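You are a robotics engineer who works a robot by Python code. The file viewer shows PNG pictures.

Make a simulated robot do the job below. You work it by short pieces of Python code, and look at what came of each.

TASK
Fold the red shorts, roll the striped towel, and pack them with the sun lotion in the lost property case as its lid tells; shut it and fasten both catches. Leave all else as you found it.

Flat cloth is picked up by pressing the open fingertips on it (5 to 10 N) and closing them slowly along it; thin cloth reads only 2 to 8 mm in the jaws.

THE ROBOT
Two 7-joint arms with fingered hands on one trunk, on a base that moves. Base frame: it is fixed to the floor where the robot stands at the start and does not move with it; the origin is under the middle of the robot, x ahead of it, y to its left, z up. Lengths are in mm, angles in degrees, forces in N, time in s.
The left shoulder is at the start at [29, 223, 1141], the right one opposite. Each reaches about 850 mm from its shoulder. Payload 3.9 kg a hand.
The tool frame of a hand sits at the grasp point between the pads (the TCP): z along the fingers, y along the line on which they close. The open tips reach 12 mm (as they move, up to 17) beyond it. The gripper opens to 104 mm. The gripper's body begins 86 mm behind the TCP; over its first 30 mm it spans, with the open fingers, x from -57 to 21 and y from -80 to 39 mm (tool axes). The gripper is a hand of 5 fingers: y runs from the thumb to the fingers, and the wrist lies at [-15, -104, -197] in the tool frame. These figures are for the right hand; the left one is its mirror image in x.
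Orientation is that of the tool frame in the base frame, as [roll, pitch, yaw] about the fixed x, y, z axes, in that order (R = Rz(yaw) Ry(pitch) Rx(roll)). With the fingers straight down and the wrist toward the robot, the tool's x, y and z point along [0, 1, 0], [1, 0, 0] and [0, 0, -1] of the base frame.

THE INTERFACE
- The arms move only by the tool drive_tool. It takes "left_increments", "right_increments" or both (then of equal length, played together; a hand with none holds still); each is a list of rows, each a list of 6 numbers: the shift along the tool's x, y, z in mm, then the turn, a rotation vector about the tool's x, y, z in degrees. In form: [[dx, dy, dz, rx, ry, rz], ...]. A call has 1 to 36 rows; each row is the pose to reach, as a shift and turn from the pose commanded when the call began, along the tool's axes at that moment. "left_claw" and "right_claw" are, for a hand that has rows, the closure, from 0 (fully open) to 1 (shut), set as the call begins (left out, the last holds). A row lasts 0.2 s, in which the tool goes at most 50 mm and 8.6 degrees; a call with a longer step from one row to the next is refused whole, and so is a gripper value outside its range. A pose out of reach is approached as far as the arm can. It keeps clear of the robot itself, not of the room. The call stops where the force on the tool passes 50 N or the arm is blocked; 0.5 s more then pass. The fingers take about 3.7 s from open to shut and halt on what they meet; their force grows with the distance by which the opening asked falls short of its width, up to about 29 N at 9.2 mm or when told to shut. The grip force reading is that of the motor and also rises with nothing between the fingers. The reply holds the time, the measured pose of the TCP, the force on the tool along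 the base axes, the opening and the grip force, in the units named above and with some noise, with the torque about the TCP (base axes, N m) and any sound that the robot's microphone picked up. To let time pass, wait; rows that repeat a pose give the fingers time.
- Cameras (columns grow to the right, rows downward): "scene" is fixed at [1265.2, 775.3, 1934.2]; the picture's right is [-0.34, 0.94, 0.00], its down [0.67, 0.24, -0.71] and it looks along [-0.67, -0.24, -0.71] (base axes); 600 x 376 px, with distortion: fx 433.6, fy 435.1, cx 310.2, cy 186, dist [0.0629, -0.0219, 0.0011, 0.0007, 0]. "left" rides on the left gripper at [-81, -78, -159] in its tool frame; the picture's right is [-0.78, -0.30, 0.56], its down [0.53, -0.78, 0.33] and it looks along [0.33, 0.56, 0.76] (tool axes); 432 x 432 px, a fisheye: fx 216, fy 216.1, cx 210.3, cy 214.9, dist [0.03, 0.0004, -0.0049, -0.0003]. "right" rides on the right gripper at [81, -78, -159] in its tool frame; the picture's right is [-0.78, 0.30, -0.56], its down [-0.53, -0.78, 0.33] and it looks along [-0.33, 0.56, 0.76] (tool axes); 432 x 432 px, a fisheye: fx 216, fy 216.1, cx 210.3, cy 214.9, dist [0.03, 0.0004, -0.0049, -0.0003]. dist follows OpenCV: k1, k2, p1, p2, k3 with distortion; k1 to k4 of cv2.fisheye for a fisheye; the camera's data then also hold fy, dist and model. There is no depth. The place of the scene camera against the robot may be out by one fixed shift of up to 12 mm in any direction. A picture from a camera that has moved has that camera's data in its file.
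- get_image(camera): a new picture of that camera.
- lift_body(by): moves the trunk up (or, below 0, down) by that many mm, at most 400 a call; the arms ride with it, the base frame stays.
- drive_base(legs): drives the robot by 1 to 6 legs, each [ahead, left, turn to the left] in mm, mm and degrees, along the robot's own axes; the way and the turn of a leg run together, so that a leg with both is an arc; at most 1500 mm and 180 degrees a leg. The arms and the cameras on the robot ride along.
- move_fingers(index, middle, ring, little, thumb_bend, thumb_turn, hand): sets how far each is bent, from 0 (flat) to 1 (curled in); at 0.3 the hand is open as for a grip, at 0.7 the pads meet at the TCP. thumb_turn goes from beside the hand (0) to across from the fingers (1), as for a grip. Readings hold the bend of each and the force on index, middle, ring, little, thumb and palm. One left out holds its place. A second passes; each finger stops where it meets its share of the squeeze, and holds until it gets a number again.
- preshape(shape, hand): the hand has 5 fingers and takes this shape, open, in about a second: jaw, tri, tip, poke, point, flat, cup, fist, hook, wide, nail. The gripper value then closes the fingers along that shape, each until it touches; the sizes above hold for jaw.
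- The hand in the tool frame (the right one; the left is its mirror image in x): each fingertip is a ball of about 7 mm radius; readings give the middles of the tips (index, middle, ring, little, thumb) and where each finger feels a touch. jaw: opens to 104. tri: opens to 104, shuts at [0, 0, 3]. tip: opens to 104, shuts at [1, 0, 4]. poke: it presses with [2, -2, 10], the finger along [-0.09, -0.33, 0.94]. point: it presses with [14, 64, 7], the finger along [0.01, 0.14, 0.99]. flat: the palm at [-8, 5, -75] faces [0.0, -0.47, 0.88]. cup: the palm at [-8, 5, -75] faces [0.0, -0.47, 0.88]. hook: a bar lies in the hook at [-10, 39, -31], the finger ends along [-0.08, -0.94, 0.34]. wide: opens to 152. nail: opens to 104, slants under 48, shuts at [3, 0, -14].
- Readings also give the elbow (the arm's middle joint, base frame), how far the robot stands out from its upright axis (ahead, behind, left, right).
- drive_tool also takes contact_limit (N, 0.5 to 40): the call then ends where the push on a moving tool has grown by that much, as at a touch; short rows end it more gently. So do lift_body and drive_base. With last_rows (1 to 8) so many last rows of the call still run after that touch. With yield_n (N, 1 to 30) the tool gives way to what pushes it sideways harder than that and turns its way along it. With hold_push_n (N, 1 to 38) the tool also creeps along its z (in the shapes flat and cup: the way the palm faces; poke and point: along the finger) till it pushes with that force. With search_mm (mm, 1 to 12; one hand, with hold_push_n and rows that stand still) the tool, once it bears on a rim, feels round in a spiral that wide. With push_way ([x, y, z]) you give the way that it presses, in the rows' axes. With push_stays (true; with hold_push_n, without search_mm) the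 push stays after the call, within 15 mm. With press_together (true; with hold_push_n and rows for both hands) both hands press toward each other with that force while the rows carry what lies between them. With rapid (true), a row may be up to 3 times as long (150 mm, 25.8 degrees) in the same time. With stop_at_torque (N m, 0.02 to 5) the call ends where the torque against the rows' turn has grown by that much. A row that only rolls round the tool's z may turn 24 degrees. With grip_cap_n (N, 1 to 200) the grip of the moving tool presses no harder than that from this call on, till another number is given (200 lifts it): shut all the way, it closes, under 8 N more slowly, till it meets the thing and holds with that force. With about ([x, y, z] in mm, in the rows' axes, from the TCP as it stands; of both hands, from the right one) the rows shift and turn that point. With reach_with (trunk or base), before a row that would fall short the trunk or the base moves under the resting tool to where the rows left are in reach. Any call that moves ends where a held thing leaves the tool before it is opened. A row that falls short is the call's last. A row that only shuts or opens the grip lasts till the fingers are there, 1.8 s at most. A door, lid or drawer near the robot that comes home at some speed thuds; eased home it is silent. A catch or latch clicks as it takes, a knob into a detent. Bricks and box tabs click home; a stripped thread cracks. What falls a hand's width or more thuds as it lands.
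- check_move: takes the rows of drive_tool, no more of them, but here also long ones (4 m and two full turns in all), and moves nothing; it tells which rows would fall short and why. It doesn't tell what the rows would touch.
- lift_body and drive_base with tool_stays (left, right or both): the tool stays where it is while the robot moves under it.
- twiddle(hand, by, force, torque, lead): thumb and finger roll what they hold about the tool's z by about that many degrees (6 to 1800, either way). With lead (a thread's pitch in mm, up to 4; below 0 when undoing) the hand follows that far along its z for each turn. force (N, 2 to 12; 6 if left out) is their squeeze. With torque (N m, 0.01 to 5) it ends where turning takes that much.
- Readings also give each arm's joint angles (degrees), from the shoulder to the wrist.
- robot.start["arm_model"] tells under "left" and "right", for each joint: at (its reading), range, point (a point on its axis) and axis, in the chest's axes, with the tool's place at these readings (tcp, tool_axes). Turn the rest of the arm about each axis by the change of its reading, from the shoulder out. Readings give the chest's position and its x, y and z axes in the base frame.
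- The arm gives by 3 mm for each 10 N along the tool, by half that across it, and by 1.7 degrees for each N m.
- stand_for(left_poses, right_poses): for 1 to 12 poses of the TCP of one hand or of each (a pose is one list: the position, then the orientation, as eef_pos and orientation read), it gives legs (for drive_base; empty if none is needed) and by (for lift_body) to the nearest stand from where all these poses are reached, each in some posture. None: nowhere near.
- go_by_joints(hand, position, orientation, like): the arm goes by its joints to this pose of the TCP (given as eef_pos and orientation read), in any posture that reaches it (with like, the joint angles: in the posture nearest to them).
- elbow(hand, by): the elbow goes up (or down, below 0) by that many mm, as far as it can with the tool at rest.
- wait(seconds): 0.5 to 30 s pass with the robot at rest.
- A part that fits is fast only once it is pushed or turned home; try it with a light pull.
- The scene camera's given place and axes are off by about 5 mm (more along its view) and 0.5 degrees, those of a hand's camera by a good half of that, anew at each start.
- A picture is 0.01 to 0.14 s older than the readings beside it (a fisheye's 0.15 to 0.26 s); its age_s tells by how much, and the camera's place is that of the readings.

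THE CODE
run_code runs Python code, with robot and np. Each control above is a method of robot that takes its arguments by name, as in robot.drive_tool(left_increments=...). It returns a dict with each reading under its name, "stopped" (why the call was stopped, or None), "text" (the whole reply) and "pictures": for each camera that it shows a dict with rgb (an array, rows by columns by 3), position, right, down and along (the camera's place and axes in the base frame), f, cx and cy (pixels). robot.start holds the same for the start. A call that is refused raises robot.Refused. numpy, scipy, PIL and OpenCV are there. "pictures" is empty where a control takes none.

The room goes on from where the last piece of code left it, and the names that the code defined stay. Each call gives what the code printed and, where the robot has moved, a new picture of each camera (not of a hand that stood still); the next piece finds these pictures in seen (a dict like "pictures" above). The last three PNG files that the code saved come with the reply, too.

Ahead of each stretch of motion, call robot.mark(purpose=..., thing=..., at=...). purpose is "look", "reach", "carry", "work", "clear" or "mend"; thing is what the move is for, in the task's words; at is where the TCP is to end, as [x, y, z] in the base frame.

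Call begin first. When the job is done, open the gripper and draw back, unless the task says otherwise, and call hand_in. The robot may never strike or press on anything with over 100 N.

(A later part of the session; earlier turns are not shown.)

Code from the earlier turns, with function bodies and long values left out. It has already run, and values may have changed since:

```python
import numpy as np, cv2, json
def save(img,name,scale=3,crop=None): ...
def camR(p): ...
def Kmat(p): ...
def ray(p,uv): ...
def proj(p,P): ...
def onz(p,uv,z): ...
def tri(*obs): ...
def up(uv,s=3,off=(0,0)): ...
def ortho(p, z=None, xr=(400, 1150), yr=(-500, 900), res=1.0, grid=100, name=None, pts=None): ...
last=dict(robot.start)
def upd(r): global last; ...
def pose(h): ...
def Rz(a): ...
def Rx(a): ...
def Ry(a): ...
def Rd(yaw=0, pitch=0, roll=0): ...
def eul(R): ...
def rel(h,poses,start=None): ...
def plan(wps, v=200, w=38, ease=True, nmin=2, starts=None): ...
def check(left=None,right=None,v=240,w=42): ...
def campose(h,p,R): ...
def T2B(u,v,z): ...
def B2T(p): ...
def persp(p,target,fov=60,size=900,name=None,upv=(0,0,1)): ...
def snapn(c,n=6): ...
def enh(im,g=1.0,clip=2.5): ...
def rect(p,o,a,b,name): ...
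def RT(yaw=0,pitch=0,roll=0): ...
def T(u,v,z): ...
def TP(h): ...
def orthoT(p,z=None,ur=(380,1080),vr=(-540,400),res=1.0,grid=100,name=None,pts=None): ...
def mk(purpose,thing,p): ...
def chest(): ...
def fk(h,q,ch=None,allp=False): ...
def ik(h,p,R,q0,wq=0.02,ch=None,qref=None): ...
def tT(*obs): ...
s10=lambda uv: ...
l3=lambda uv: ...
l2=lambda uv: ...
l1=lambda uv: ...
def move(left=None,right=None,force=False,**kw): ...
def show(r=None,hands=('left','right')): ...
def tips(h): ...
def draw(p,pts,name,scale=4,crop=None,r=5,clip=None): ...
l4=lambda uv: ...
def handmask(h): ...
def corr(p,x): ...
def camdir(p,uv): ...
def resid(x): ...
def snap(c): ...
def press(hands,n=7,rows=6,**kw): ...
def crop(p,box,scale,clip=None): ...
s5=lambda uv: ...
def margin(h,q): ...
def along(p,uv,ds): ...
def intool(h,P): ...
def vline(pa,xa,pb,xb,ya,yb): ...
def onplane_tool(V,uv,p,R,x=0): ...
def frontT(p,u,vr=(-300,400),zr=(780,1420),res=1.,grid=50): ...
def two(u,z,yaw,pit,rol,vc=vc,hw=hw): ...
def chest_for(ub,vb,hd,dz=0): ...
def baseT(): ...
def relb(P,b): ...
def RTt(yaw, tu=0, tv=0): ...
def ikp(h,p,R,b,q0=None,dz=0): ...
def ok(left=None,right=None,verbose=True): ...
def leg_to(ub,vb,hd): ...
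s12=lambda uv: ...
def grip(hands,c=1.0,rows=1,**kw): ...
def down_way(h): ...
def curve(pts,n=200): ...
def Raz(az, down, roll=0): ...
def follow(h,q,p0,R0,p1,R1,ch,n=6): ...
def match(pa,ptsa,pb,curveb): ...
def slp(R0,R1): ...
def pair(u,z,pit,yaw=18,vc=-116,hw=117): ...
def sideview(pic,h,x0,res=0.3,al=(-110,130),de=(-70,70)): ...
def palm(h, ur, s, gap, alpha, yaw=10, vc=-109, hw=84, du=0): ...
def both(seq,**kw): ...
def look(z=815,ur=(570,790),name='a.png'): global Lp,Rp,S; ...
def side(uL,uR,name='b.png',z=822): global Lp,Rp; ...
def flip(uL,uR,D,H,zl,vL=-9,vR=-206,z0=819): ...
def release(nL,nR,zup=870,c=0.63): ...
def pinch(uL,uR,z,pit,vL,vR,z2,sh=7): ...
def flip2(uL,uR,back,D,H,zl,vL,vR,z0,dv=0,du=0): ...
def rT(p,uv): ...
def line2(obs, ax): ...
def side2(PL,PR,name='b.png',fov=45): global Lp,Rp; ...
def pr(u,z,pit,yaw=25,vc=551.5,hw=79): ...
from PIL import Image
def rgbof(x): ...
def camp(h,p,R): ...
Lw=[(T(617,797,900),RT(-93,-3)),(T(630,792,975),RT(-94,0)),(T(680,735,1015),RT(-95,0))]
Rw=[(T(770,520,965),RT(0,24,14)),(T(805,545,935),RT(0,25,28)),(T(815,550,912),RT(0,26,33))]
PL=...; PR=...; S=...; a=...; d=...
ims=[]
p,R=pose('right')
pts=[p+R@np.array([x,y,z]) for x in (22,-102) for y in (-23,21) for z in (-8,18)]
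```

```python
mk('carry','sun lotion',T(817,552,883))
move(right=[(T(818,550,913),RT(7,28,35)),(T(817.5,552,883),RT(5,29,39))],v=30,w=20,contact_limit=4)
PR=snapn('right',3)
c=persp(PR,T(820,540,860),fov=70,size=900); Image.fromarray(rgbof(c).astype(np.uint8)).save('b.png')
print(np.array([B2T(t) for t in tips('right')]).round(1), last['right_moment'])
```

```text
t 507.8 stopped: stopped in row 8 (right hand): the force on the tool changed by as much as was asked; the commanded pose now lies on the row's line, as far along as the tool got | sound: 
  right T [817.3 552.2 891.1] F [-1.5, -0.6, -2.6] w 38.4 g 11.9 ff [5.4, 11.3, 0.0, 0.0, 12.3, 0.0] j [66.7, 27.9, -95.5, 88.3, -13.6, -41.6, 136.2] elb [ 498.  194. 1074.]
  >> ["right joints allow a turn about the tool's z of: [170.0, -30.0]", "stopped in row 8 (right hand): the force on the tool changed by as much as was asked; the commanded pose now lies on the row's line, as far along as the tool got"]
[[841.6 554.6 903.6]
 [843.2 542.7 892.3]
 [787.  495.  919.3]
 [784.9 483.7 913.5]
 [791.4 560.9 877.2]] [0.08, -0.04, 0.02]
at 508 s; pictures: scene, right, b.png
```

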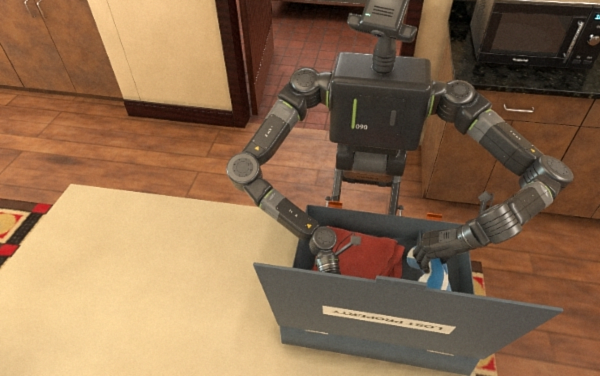

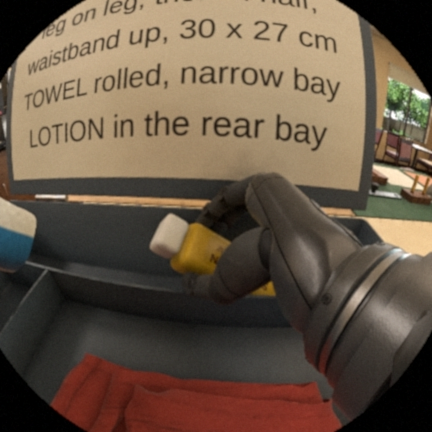

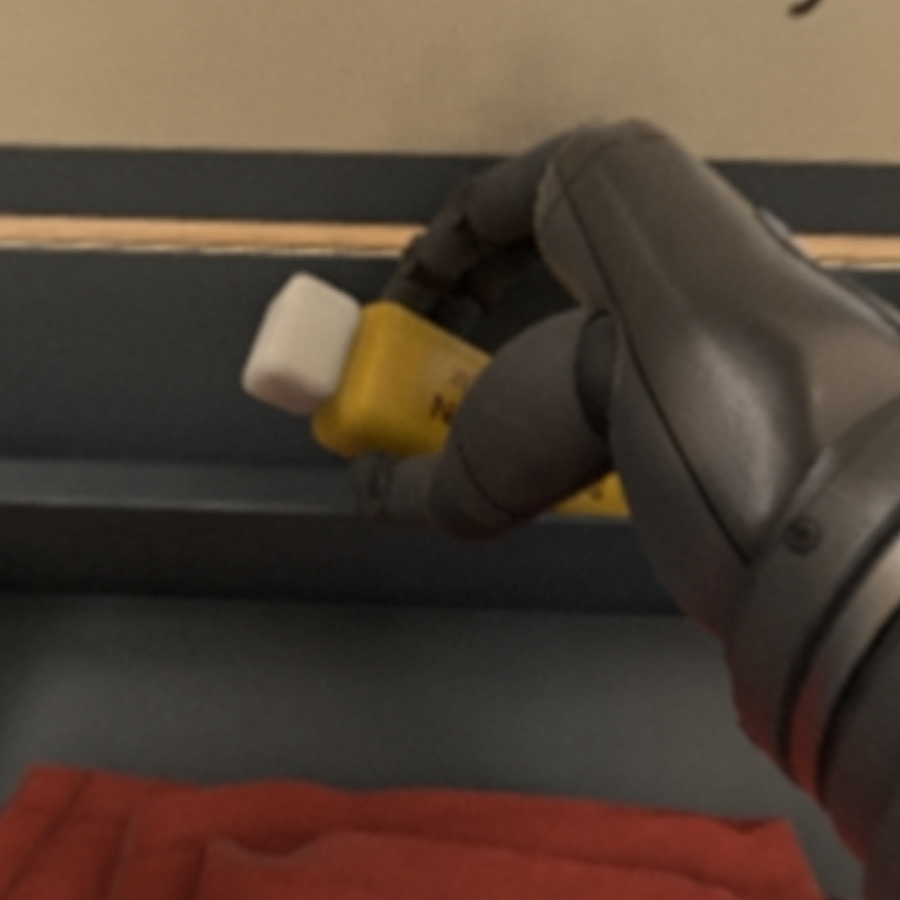

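```python
mk('clear','sun lotion',T(770,550,950))
move(right=[(T(812,552,890),RT(5,29,38))],v=12,rc=0.48,hold=2,quiet=True)
move(right=[(T(800,552,915),RT(5,26,30)),(T(760,555,960),RT(8,18,16))],v=110,rc=0.1)
PR=snapn('right',3); PL=snap('left')
c=persp(PR,T(820,540,830),fov=80,size=900); Image.fromarray(rgbof(c).astype(np.uint8)).save('b.png')
```

```text
t 512.8 stopped: None | sound: 
  right T [760.1 556.2 959.8] F [0.1, -0.1, 0.2] w 96.0 g 0.0 ff [0.0, 0.0, 0.1, 0.0, 0.1, 0.0] j [91.5, 27.2, -107.1, 104.6, 25.4, -55.4, 106.7] elb [ 527.  197. 1194.]
  >> ["right joints allow a turn about the tool's z of: [120.0, -360.0]"]
at 513 s; pictures: scene, right, b.png
```

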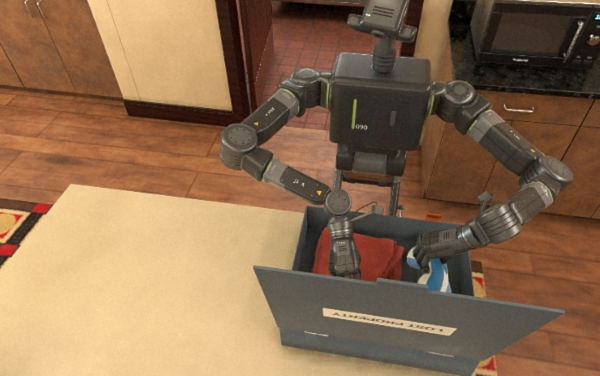

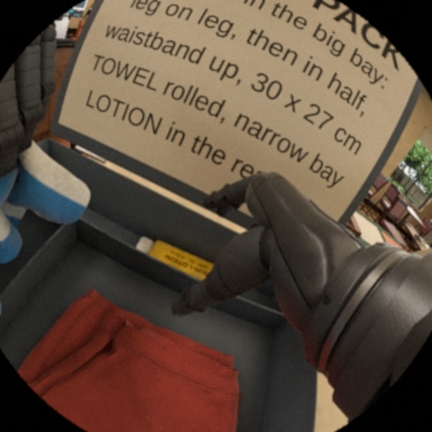

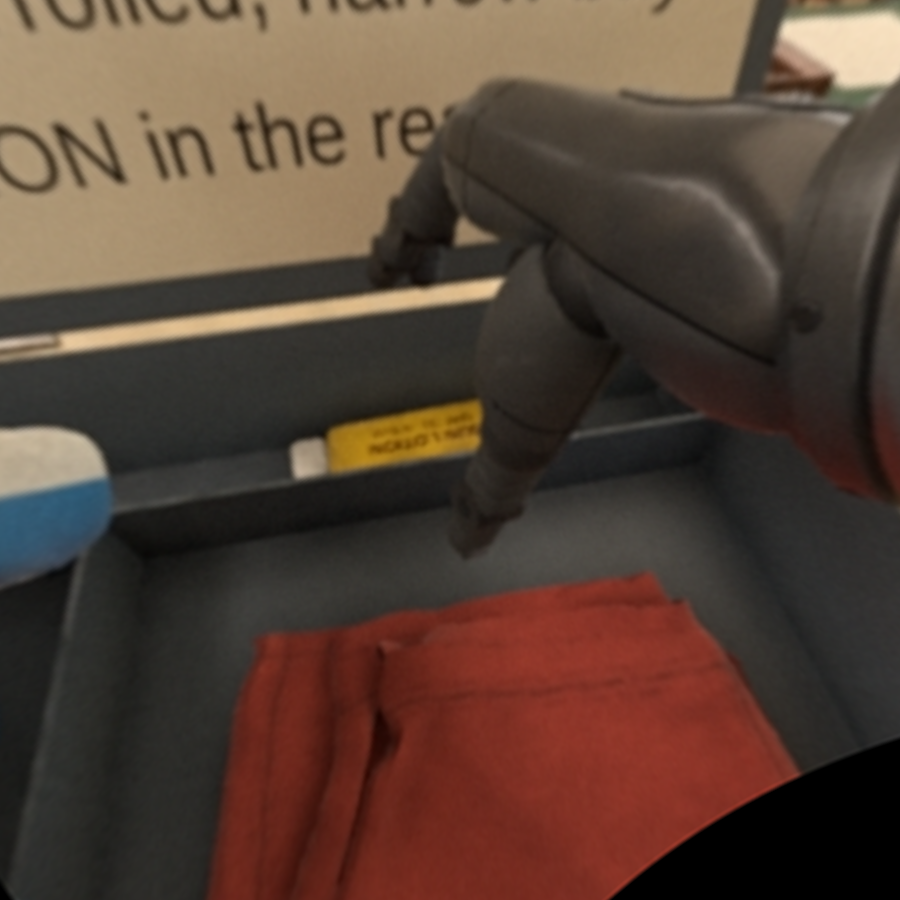

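```python
mk('mend','striped towel',T(545,650,1015))
Rw=[(T(680,560,990),RT(30,12,0)),(T(590,595,1010),RT(60,5,-18)),(T(545,650,1015),RT(82,0,-30))]
if ok(right=Rw):
    move(right=Rw,v=170,rc=0.0)
    PR=snapn('right',4); PL=snapn('left',4); S=snapn('scene',4)
    tg=T(640,735,945)
    VR=persp(PR,tg,fov=70,size=800); VL=persp(PL,tg,fov=70,size=800,upv=T(1,0,0))
    Image.fromarray(np.hstack([rgbof(VL),rgbof(VR)]).astype(np.uint8)).save('a.png')
    print(B2T(np.array(PL['position'])),B2T(np.array(PR['position'])))
```

```text
11 rows: every row is in reach
t 516.1 stopped: None | sound: 
  right T [ 544.3  650.  1015.1] F [-0.4, -0.3, 0.4] w 102.6 g 0.2 ff [0.0, 0.0, 0.1, 0.0, 0.0, 0.0] j [121.5, 6.6, -114.7, 128.1, 45.5, -48.2, 55.9] elb [ 515.  311. 1357.]
  >> ["right joints allow a turn about the tool's z of: [100.0, -20.0]"]
[ 606.29024412  817.77459052 1173.3588432 ] [ 388.93268004  591.08215675 1117.88305735]
at 517 s; pictures: scene, right, a.png
```

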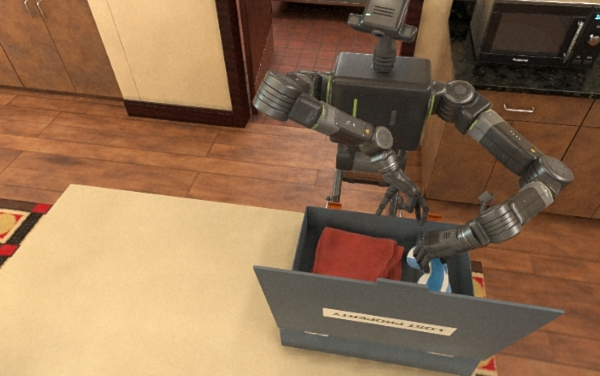

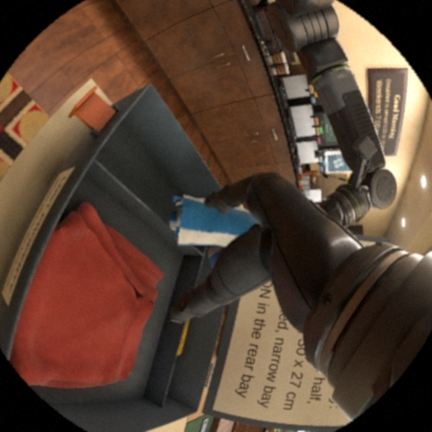

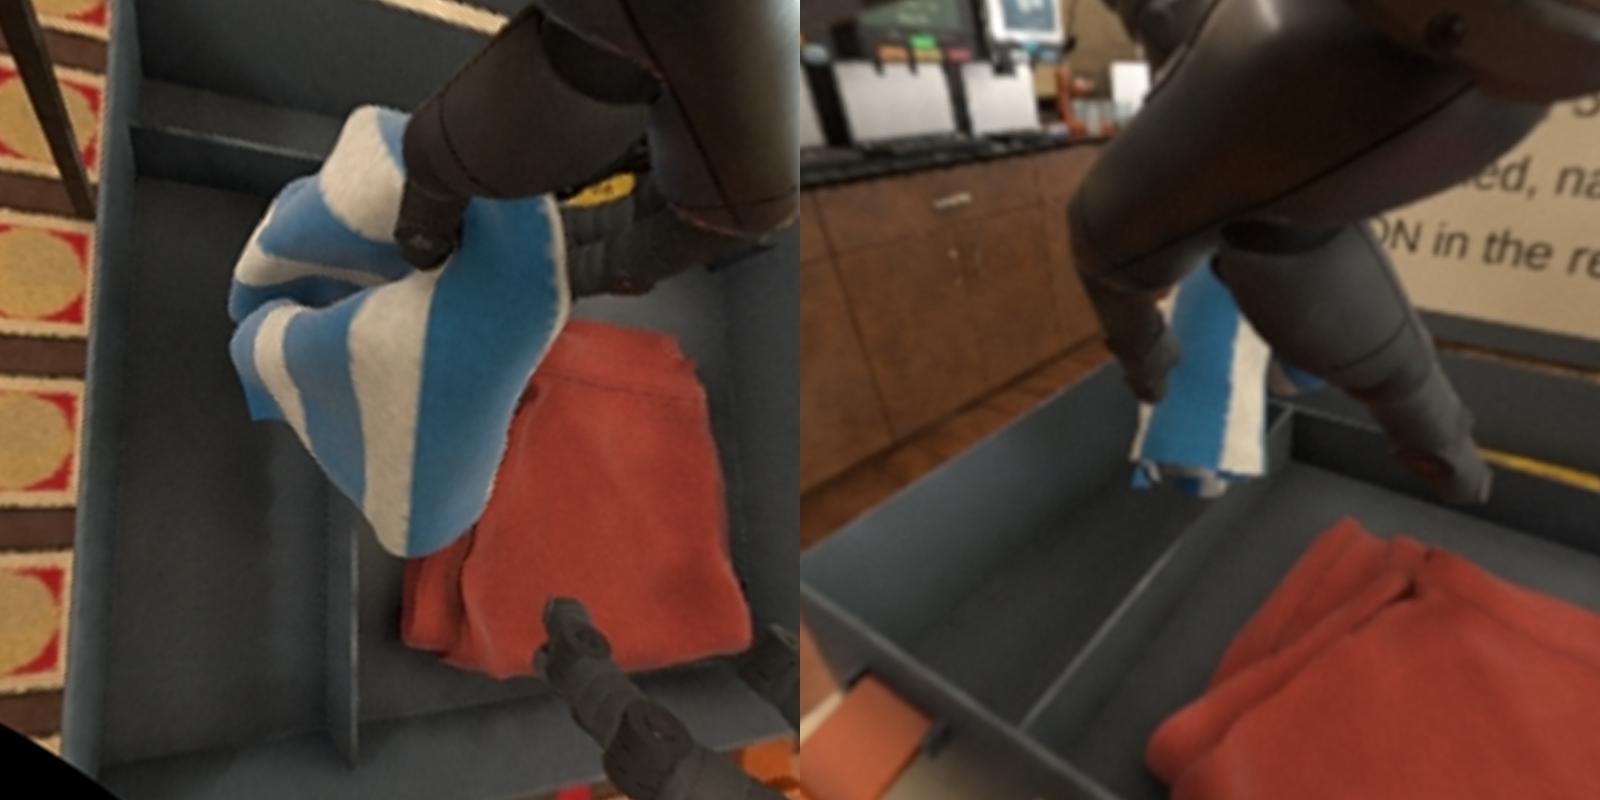

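```python
print(tT((VL,(408,556)),(VR,(340,459))))
print(tT((VL,(250,420)),(VR,(333,488))))
print(tT((VL,(478,520)),(VR,(417,470))))
print(tT((VL,(437,270)),(VR,(382,285))))
z1=persp(PR,T(600,735,950),fov=28,size=800); z2=persp(S,T(640,735,960),fov=12,size=800)
Image.fromarray(np.hstack([rgbof(z1),rgbof(z2)]).astype(np.uint8)).save('a.png')
```

```text
(array([574.4, 731.6, 945.3]), [0.2, 0.2])
(array([638.1, 788.7, 857. ]), [0.5, 0.5])
(array([588.5, 696.3, 942.1]), [0.7, 0.7])
(array([ 666.4,  753. , 1009.4]), [9.2, 9.2])
at 517 s; pictures: a.png
```

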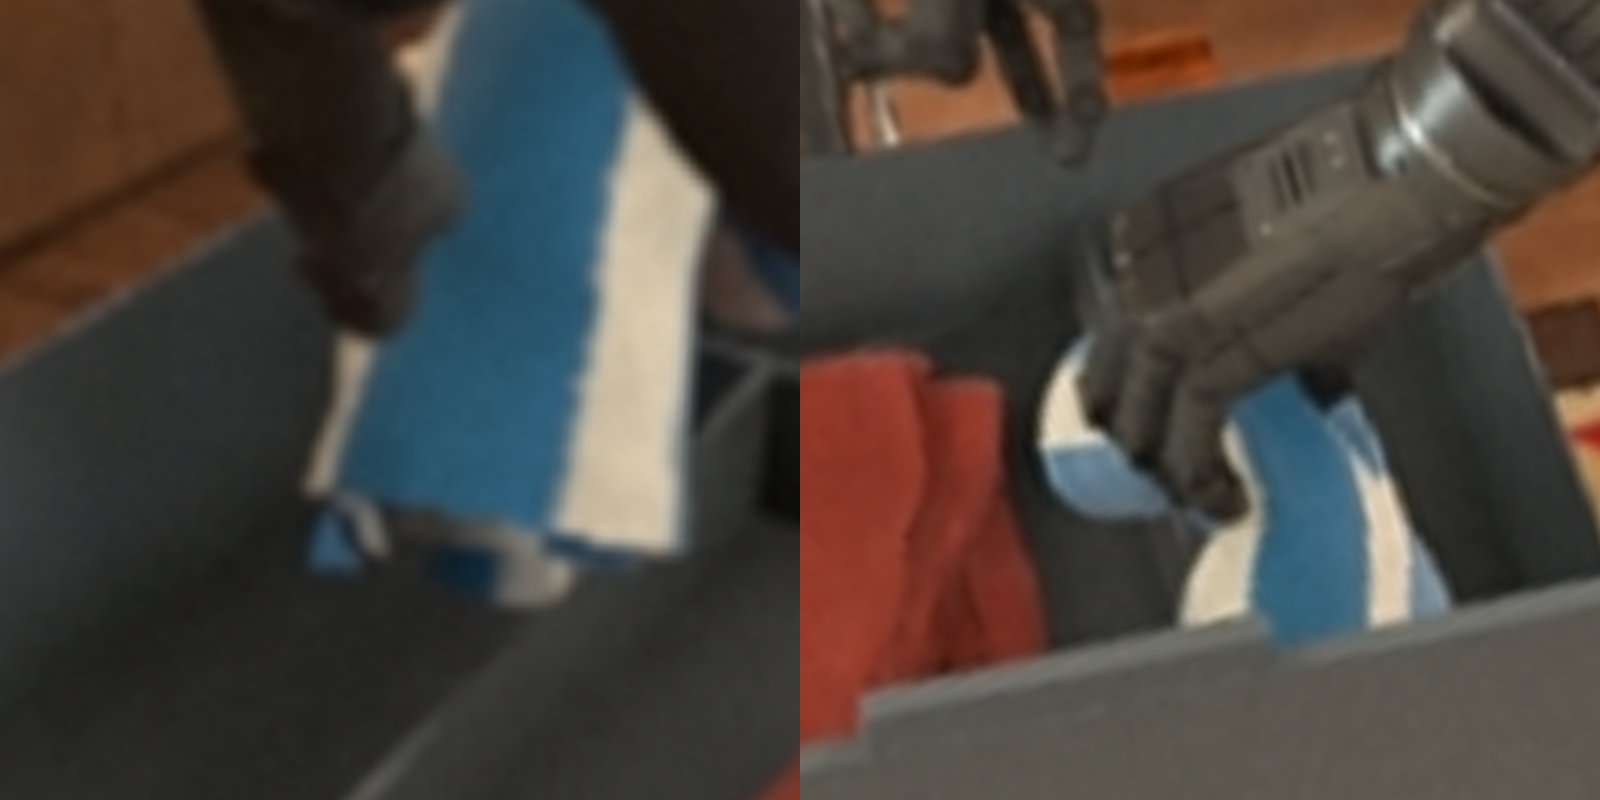

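```python
Rg=RT(95,0,-40); G=T(624,721,941); zt=Rg[:,2]
mk('mend','striped towel',G)
Rw=[(G-70*zt,RT(93,0,-38)),(G,Rg)]
if ok(right=Rw):
    move(right=Rw,v=90)
    PR=snap('right'); PL=snap('left')
    tg=T(630,735,945)
    VR=persp(PR,tg,fov=70,size=800); VL=persp(PL,tg,fov=70,size=800,upv=T(1,0,0))
    Image.fromarray(np.hstack([rgbof(VL),rgbof(VR)]).astype(np.uint8)).save('a.png')
```

```text
4 rows: every row is in reach
t 519.8 stopped: None | sound: 
  right T [625.1 720.9 941.2] F [0.0, -0.1, -0.1] w 102.6 g 0.0 ff [0.0, 0.0, 0.0, 0.0, 0.0, 0.1] j [102.0, 0.4, -118.6, 106.1, 27.0, -40.0, 39.3] elb [ 551.  346. 1254.]
  >> ["right joints allow a turn about the tool's z of: [120.0, -30.0]"]
at 520 s; pictures: scene, right, a.png
```

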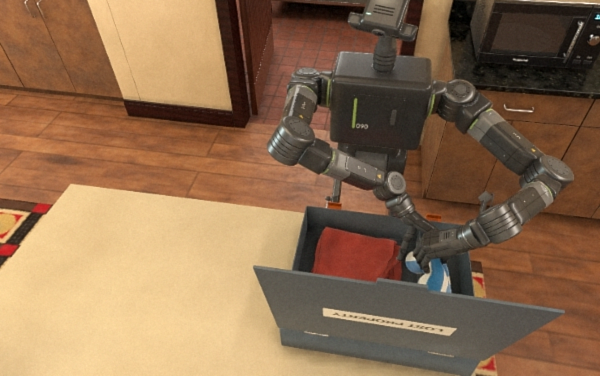

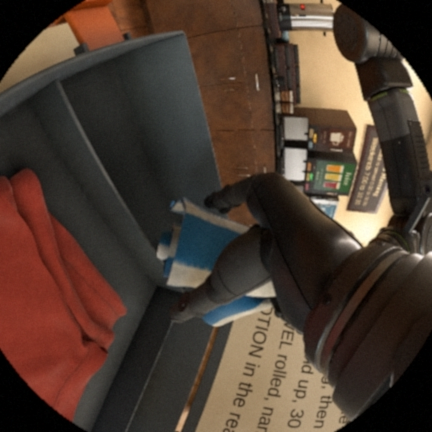

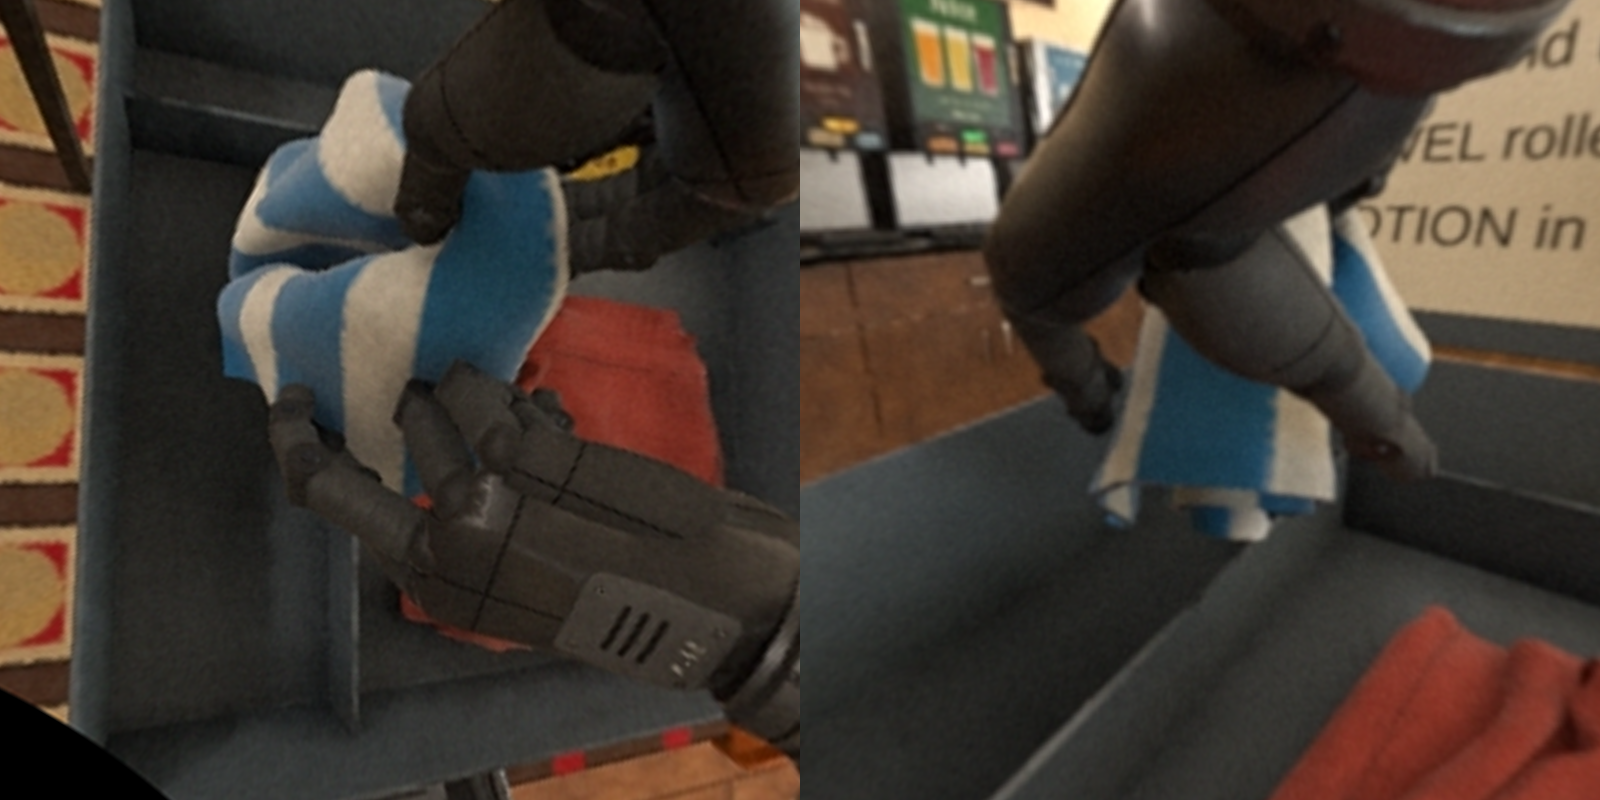

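```python
mk('mend','striped towel',T(580,738,1012))
G2=G+10*zt
move(right=[(G2,Rg)],v=15,rc=0.88,hold=9,quiet=True)
show(None,('right',))
PR=snap('right'); V0=persp(PR,T(630,735,945),fov=70,size=800)
Rw=[(T(600,728,965),RT(94,0,-27)),(T(582,737,1005),RT(90,0,-12))]
if ok(right=Rw):
    move(right=Rw,v=60)
    PR=snapn('right',3); PL=snap('left'); S=snapn('scene',4)
    tg=T(650,735,970)
    VR=persp(PR,tg,fov=80,size=800); VL=persp(PL,tg,fov=80,size=800,upv=T(1,0,0)); z2=persp(S,T(640,735,960),fov=16,size=800)
    Image.fromarray(np.hstack([rgbof(VL),rgbof(VR)]).astype(np.uint8)).save('a.png')
    Image.fromarray(np.hstack([rgbof(V0),rgbof(z2)]).astype(np.uint8)).save('b.png')
```

```text
t 525.0 stopped: None | sound: 
  right T [630.  721.6 934. ] F [-0.1, -0.2, 0.8] w 10.8 g 0.3 ff [0.0, 0.0, 0.0, 0.0, 0.1, 0.1] j [100.6, 0.8, -119.0, 104.8, 25.7, -38.5, 38.9] elb [ 552.  343. 1246.]
  >> ["right joints allow a turn about the tool's z of: [120.0, -30.0]"]
4 rows: every row is in reach
t 527.4 stopped: None | sound: 
  right T [ 582.6  737.3 1005.4] F [0.3, 0.0, -0.5] w 11.1 g 0.3 ff [0.0, 0.1, 0.0, 0.1, 0.0, 0.0] j [114.1, -0.6, -112.4, 97.9, 93.0, -29.7, 8.5] elb [ 532.  352. 1319.]
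  >> ["right joints allow a turn about the tool's z of: [0.0, -90.0]"]
at 529 s; pictures: scene, right, a.png, b.png
```

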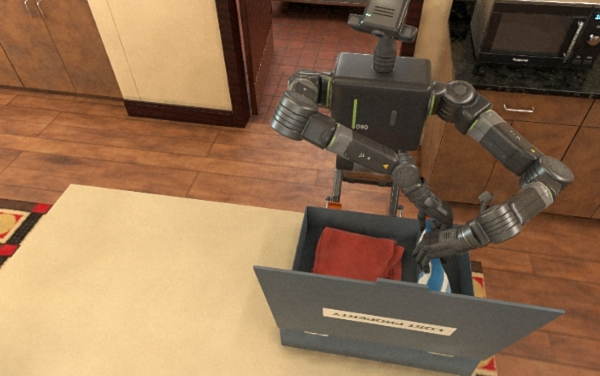

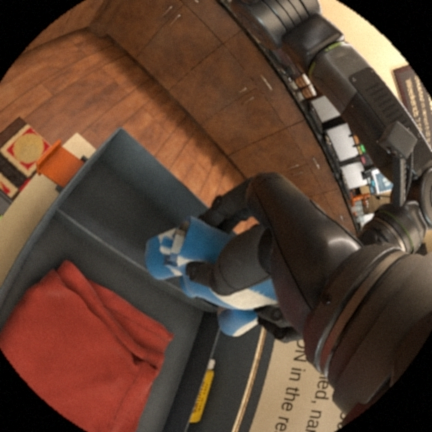

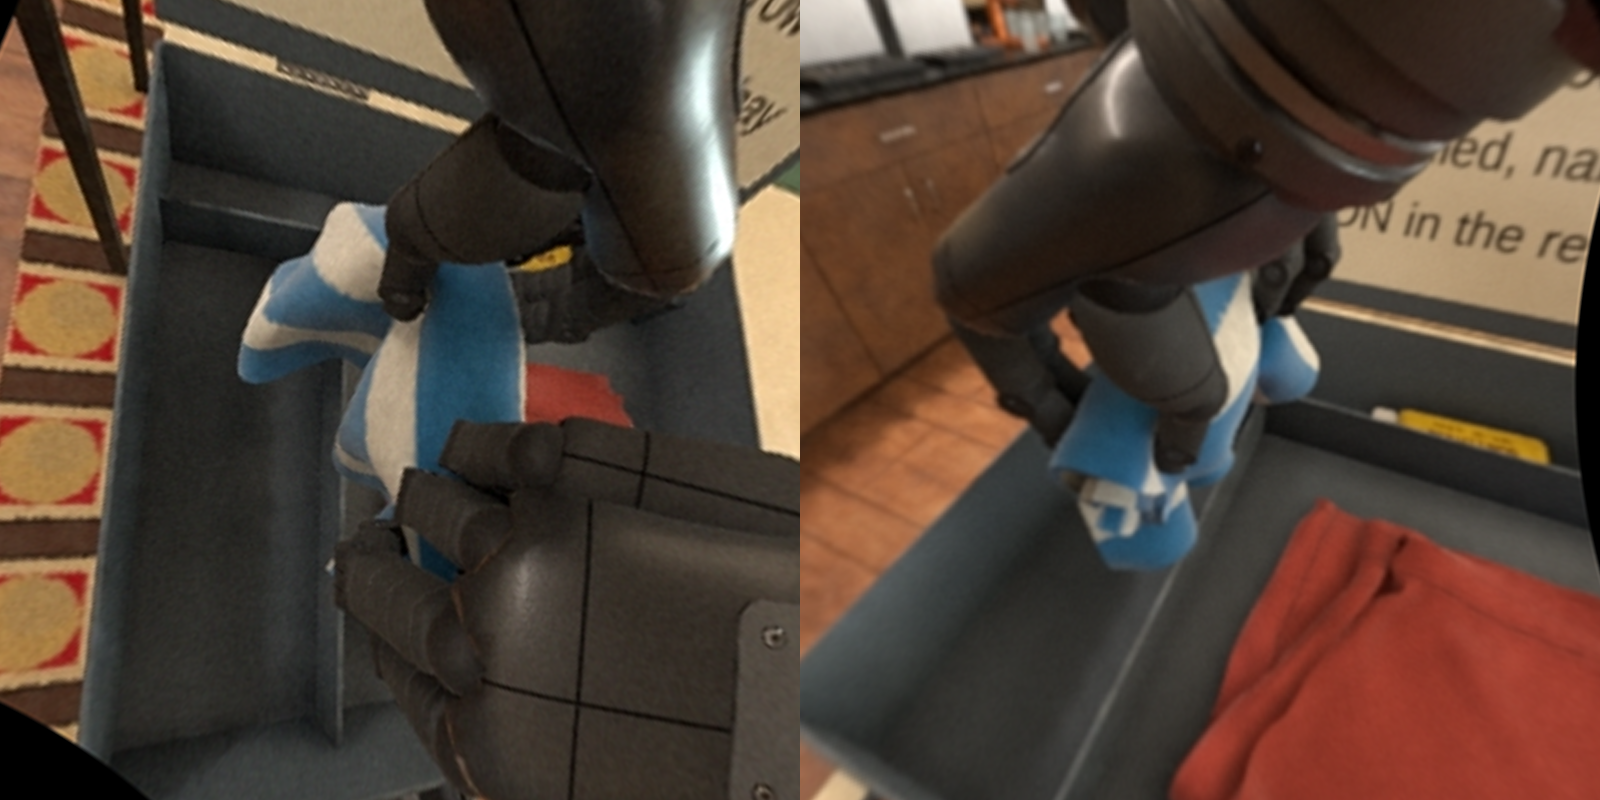

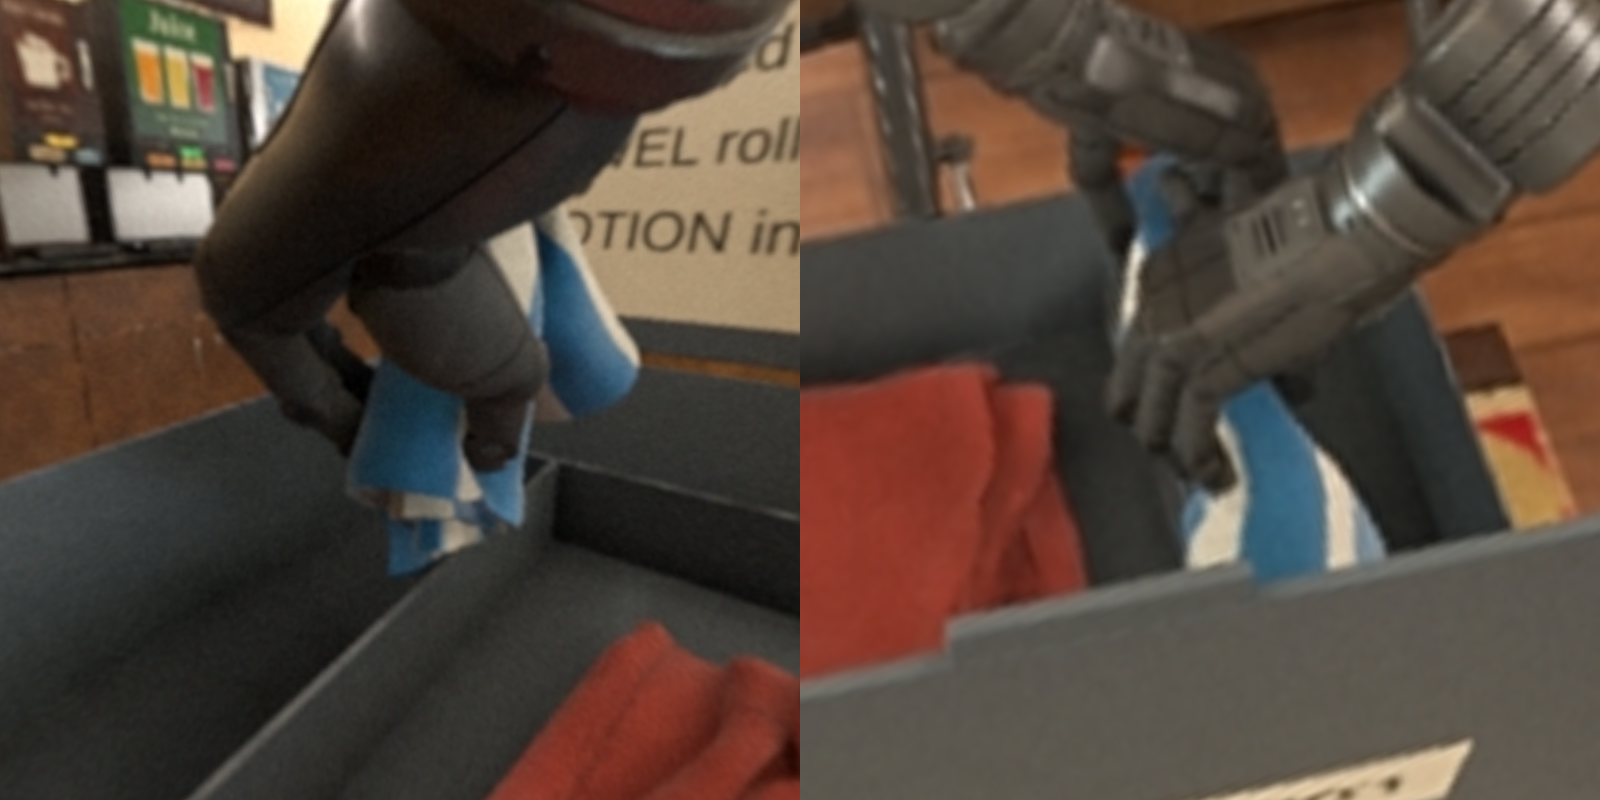

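```python
print(robot.start['arm_model']['right']['range'])
print(RT(-90,0,-20).round(2)); 
L1=[(T(668,735,1012),RT(-93,0,-10)),(T(652,735,1004),RT(-92,0,-22))]
R1=[(T(576,737,1045),RT(86,0,-10)),(T(580,737,1076),RT(82,0,-8))]
print(ok(left=L1+[(T(719,735,937),RT(-92,0,-25))],right=R1+[R1[-1]]))
b=baseT(); q=np.array(last['right_joint angles'])
for p,R in R1+[(T(520,700,985),RT(85,0,-8)),(T(520,800,890),RT(88,0,-5)),(T(520,795,846),RT(88,0,-5))]:
    q=ikp('right',p,R,b,q)
q=np.array(last['left_joint angles'])
for p,R in L1+[(T(719,735,937),RT(-92,0,-25)),(T(717,700,985),RT(-90,0,0)),(T(717,795,846),RT(-90,0,0))]:
    q=ikp('left',p,R,b,q)
# far end of the roll
print(tT((VL,(345,203)),(VR,(490,318))))
```

```text
[[-66.0, 170.0], [-23.0, 147.0], [-147.0, 147.0], [2.0, 144.0], [-164.0, 164.0], [-115.0, 115.0], [-172.0, 172.0]]
[[ 0.93  0.17 -0.34]
 [ 0.16 -0.98 -0.06]
 [-0.34  0.   -0.94]]
5 rows: every row is in reach
True
right [ 576.  737. 1045.] [ 117.9    0.8 -109.    98.8   97.5  -33.5   11. ] 0.0 0.0 elb [ 315. -206. 1341.] wr [ 339.   79. 1242.] wrT [ 549.  634. 1242.]
right [ 580.  737. 1076.] [ 119.9    1.6 -106.1   96.8  102.3  -37.5   11.5] 0.0 0.0 elb [ 309. -210. 1352.] wr [ 343.   80. 1274.] wrT [ 553.  635. 1274.]
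right [520. 700. 985.] [ 109.3    5.9 -109.   114.1   71.2  -36.9   34.1] 0.0 0.0 elb [ 332. -236. 1295.] wr [ 288.   42. 1182.] wrT [ 498.  597. 1182.]
right [520. 800. 890.] [  95.4  -12.4 -114.    90.    71.8  -31.3   26.6] 0.0 0.0 elb [ 334. -133. 1214.] wr [ 303.  141. 1088.] wrT [ 514.  696. 1088.]
right [520. 795. 846.] [  89.7  -12.6 -117.2   87.6   65.3  -29.4   28.5] 0.0 0.0 elb [ 334. -132. 1182.] wr [ 303.  136. 1044.] wrT [ 514.  691. 1044.]
left [ 668.  735. 1012.] [ 75.3  43.7 -63.6  83.7 111.9 -88.9 -49.9] 0.0 0.0 elb [ 260.  438. 1138.] wr [ 511.  282. 1204.] wrT [ 722.  836. 1204.]
left [ 652.  735. 1004.] [ 74.8  40.8 -65.3  77.2 116.7 -95.  -46.2] 0.0 0.0 elb [ 270.  425. 1132.] wr [ 533.  282. 1181.] wrT [ 744.  836. 1181.]
left [719. 735. 937.] [ 75.5  25.3 -69.3  43.8 112.6 -99.6 -64. ] 0.0 0.0 elb [ 313.  348. 1122.] wr [ 609.  282. 1110.] wrT [ 820.  837. 1110.]
left [717. 700. 985.] [ 73.5  38.9 -63.9  81.5 102.7 -78.8 -52. ] 0.0 0.0 elb [ 275.  417. 1125.] wr [ 521.  250. 1183.] wrT [ 732.  805. 1183.]
left [717. 795. 846.] [ 60.   44.  -64.2  69.9 103.9 -73.1 -75.1] 0.0 0.0 elb [ 235.  439. 1076.] wr [ 521.  345. 1043.] wrT [ 732.  899. 1043.]
(array([791.9, 735.4, 924.9]), [19.1, 19.1])
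at 529 s; pictures: scene
```

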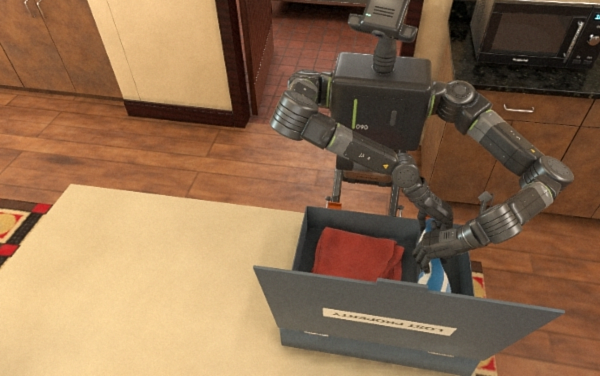

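```python
mk('mend','striped towel',T(719,735,937))
move(left=L1,right=R1,v=70,rc=0.97,grip_cap_n=8)
def views(tg=T(670,735,980),fov=85):
    global PR,PL,S,VR,VL,VS
    PR=snap('right'); PL=snap('left'); S=snapn('scene',3)
    VR=persp(PR,tg,fov=fov,size=800); VL=persp(PL,tg,fov=fov,size=800,upv=T(1,0,0)); VS=persp(S,tg,fov=18,size=800)
    Image.fromarray(np.hstack([rgbof(VL),rgbof(VR)]).astype(np.uint8)).save('a.png')
    Image.fromarray(rgbof(VS).astype(np.uint8)).save('b.png')
views()
```

```text
t 530.5 stopped: None | sound: 
  left T [ 651.8  735.1 1004.8] F [-1.3, -0.2, 2.1] w 15.6 g 0.8 ff [0.0, 0.0, 0.1, 0.0, 0.1, 0.1] j [74.4, 40.8, -64.5, 77.3, 116.6, -95.6, -46.2] elb [ 480.  977. 1133.]
  right T [ 580.3  736.7 1074.7] F [0.5, 0.3, -2.2] w 9.3 g 7.9 ff [0.0, 0.0, 0.0, 0.0, 0.0, 0.0] j [119.7, 1.4, -106.0, 96.8, 101.9, -37.5, 11.7] elb [ 519.  341. 1351.]
  >> ["left joints allow a turn about the tool's z of: [50.0, -70.0]", "right joints allow a turn about the tool's z of: [50.0, -90.0]"]
at 532 s; pictures: scene, right, left, a.png, b.png
```

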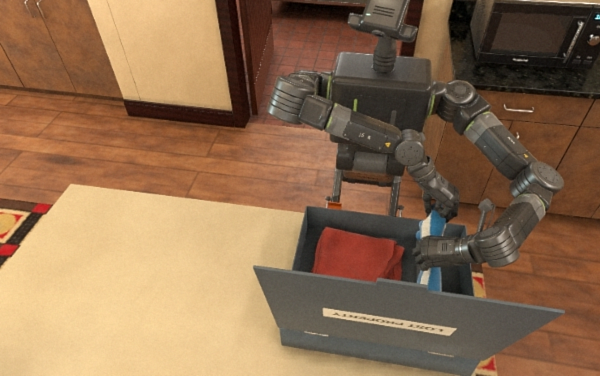

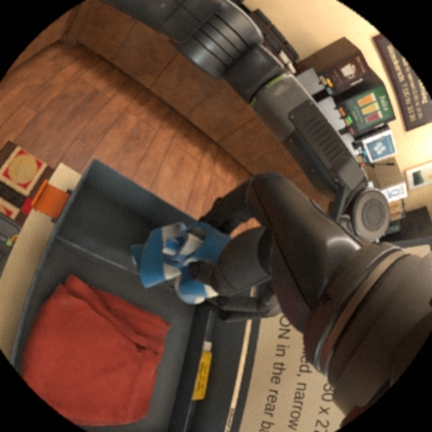

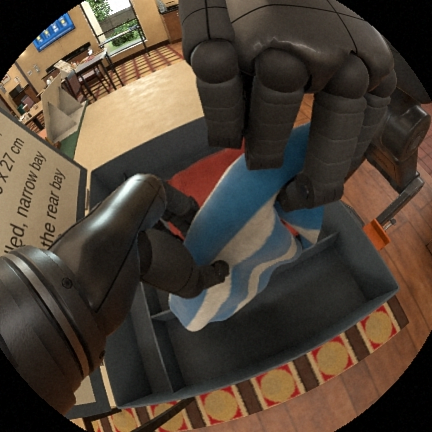

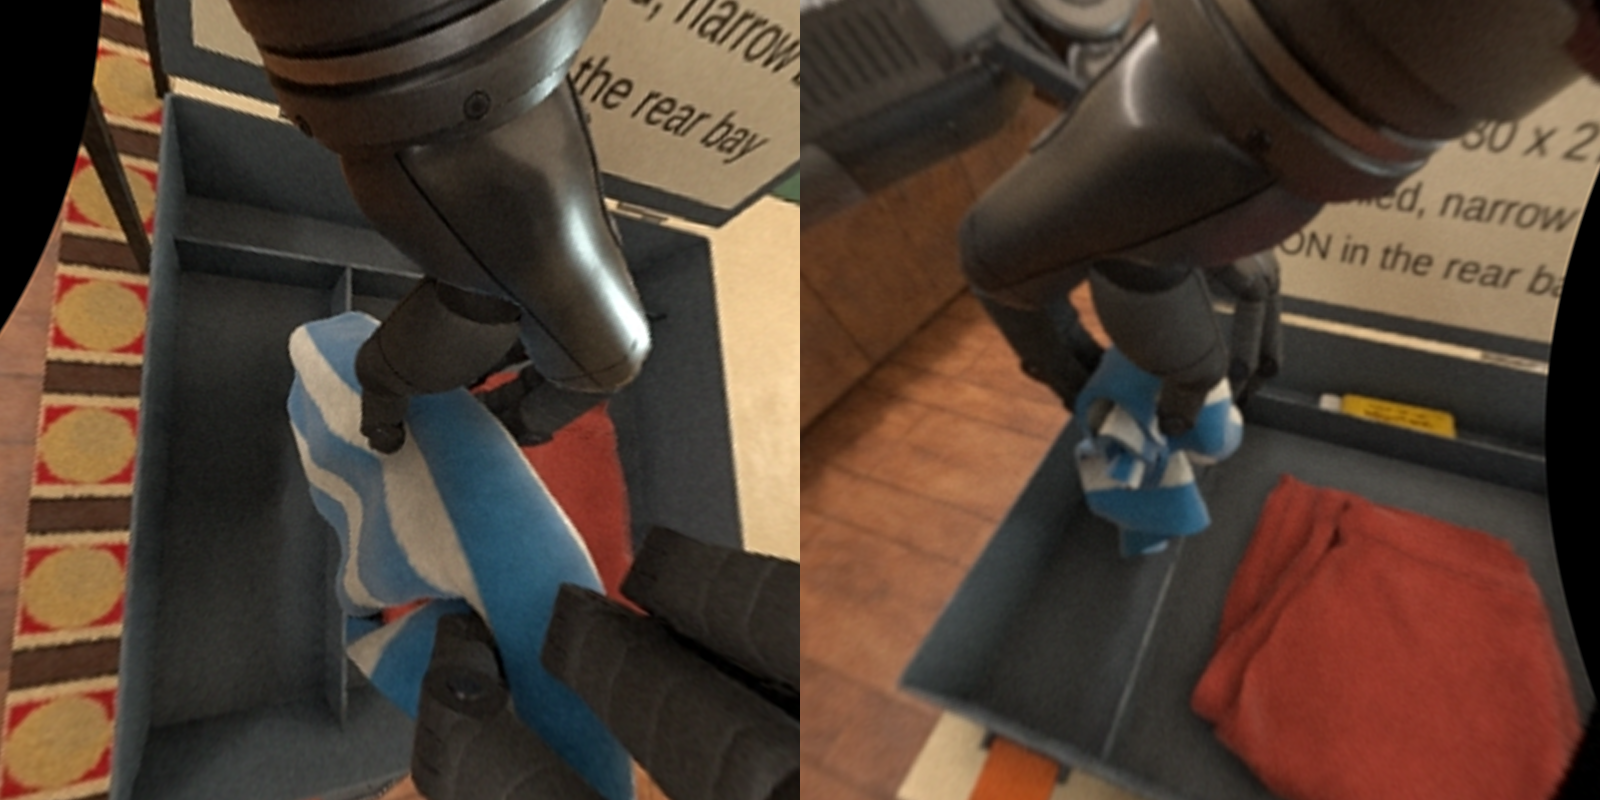

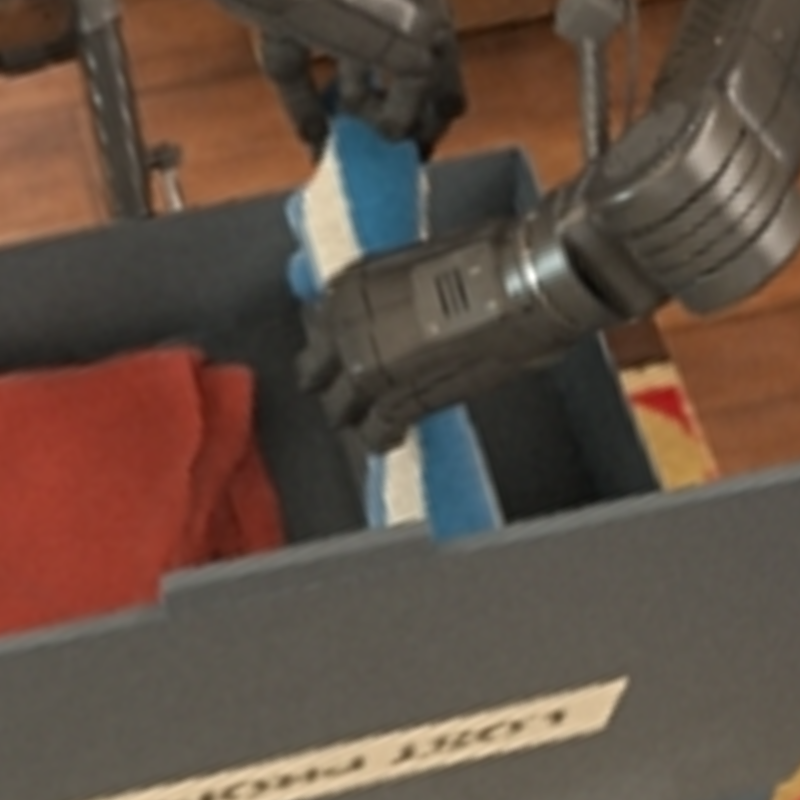

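```python
mk('mend','striped towel',T(700,735,950))
move(left=[(T(654,735,1002),RT(-92,0,-23)),(T(686,735,964),RT(-92,0,-27))],v=22,lc=0.74,contact_limit=5)
views(T(680,735,960))
```

```text
t 535.2 stopped: None | sound: 
  left T [686.6 734.8 963.3] F [0.0, -0.1, -0.3] w 26.4 g 0.0 ff [0.0, 0.1, 0.0, 0.0, 0.0, 0.0] j [73.6, 32.1, -66.3, 58.8, 114.4, -99.6, -54.0] elb [ 505.  935. 1121.]
  >> ["left joints allow a turn about the tool's z of: [30.0, -90.0]"]
at 535 s; pictures: scene, left, a.png, b.png
```

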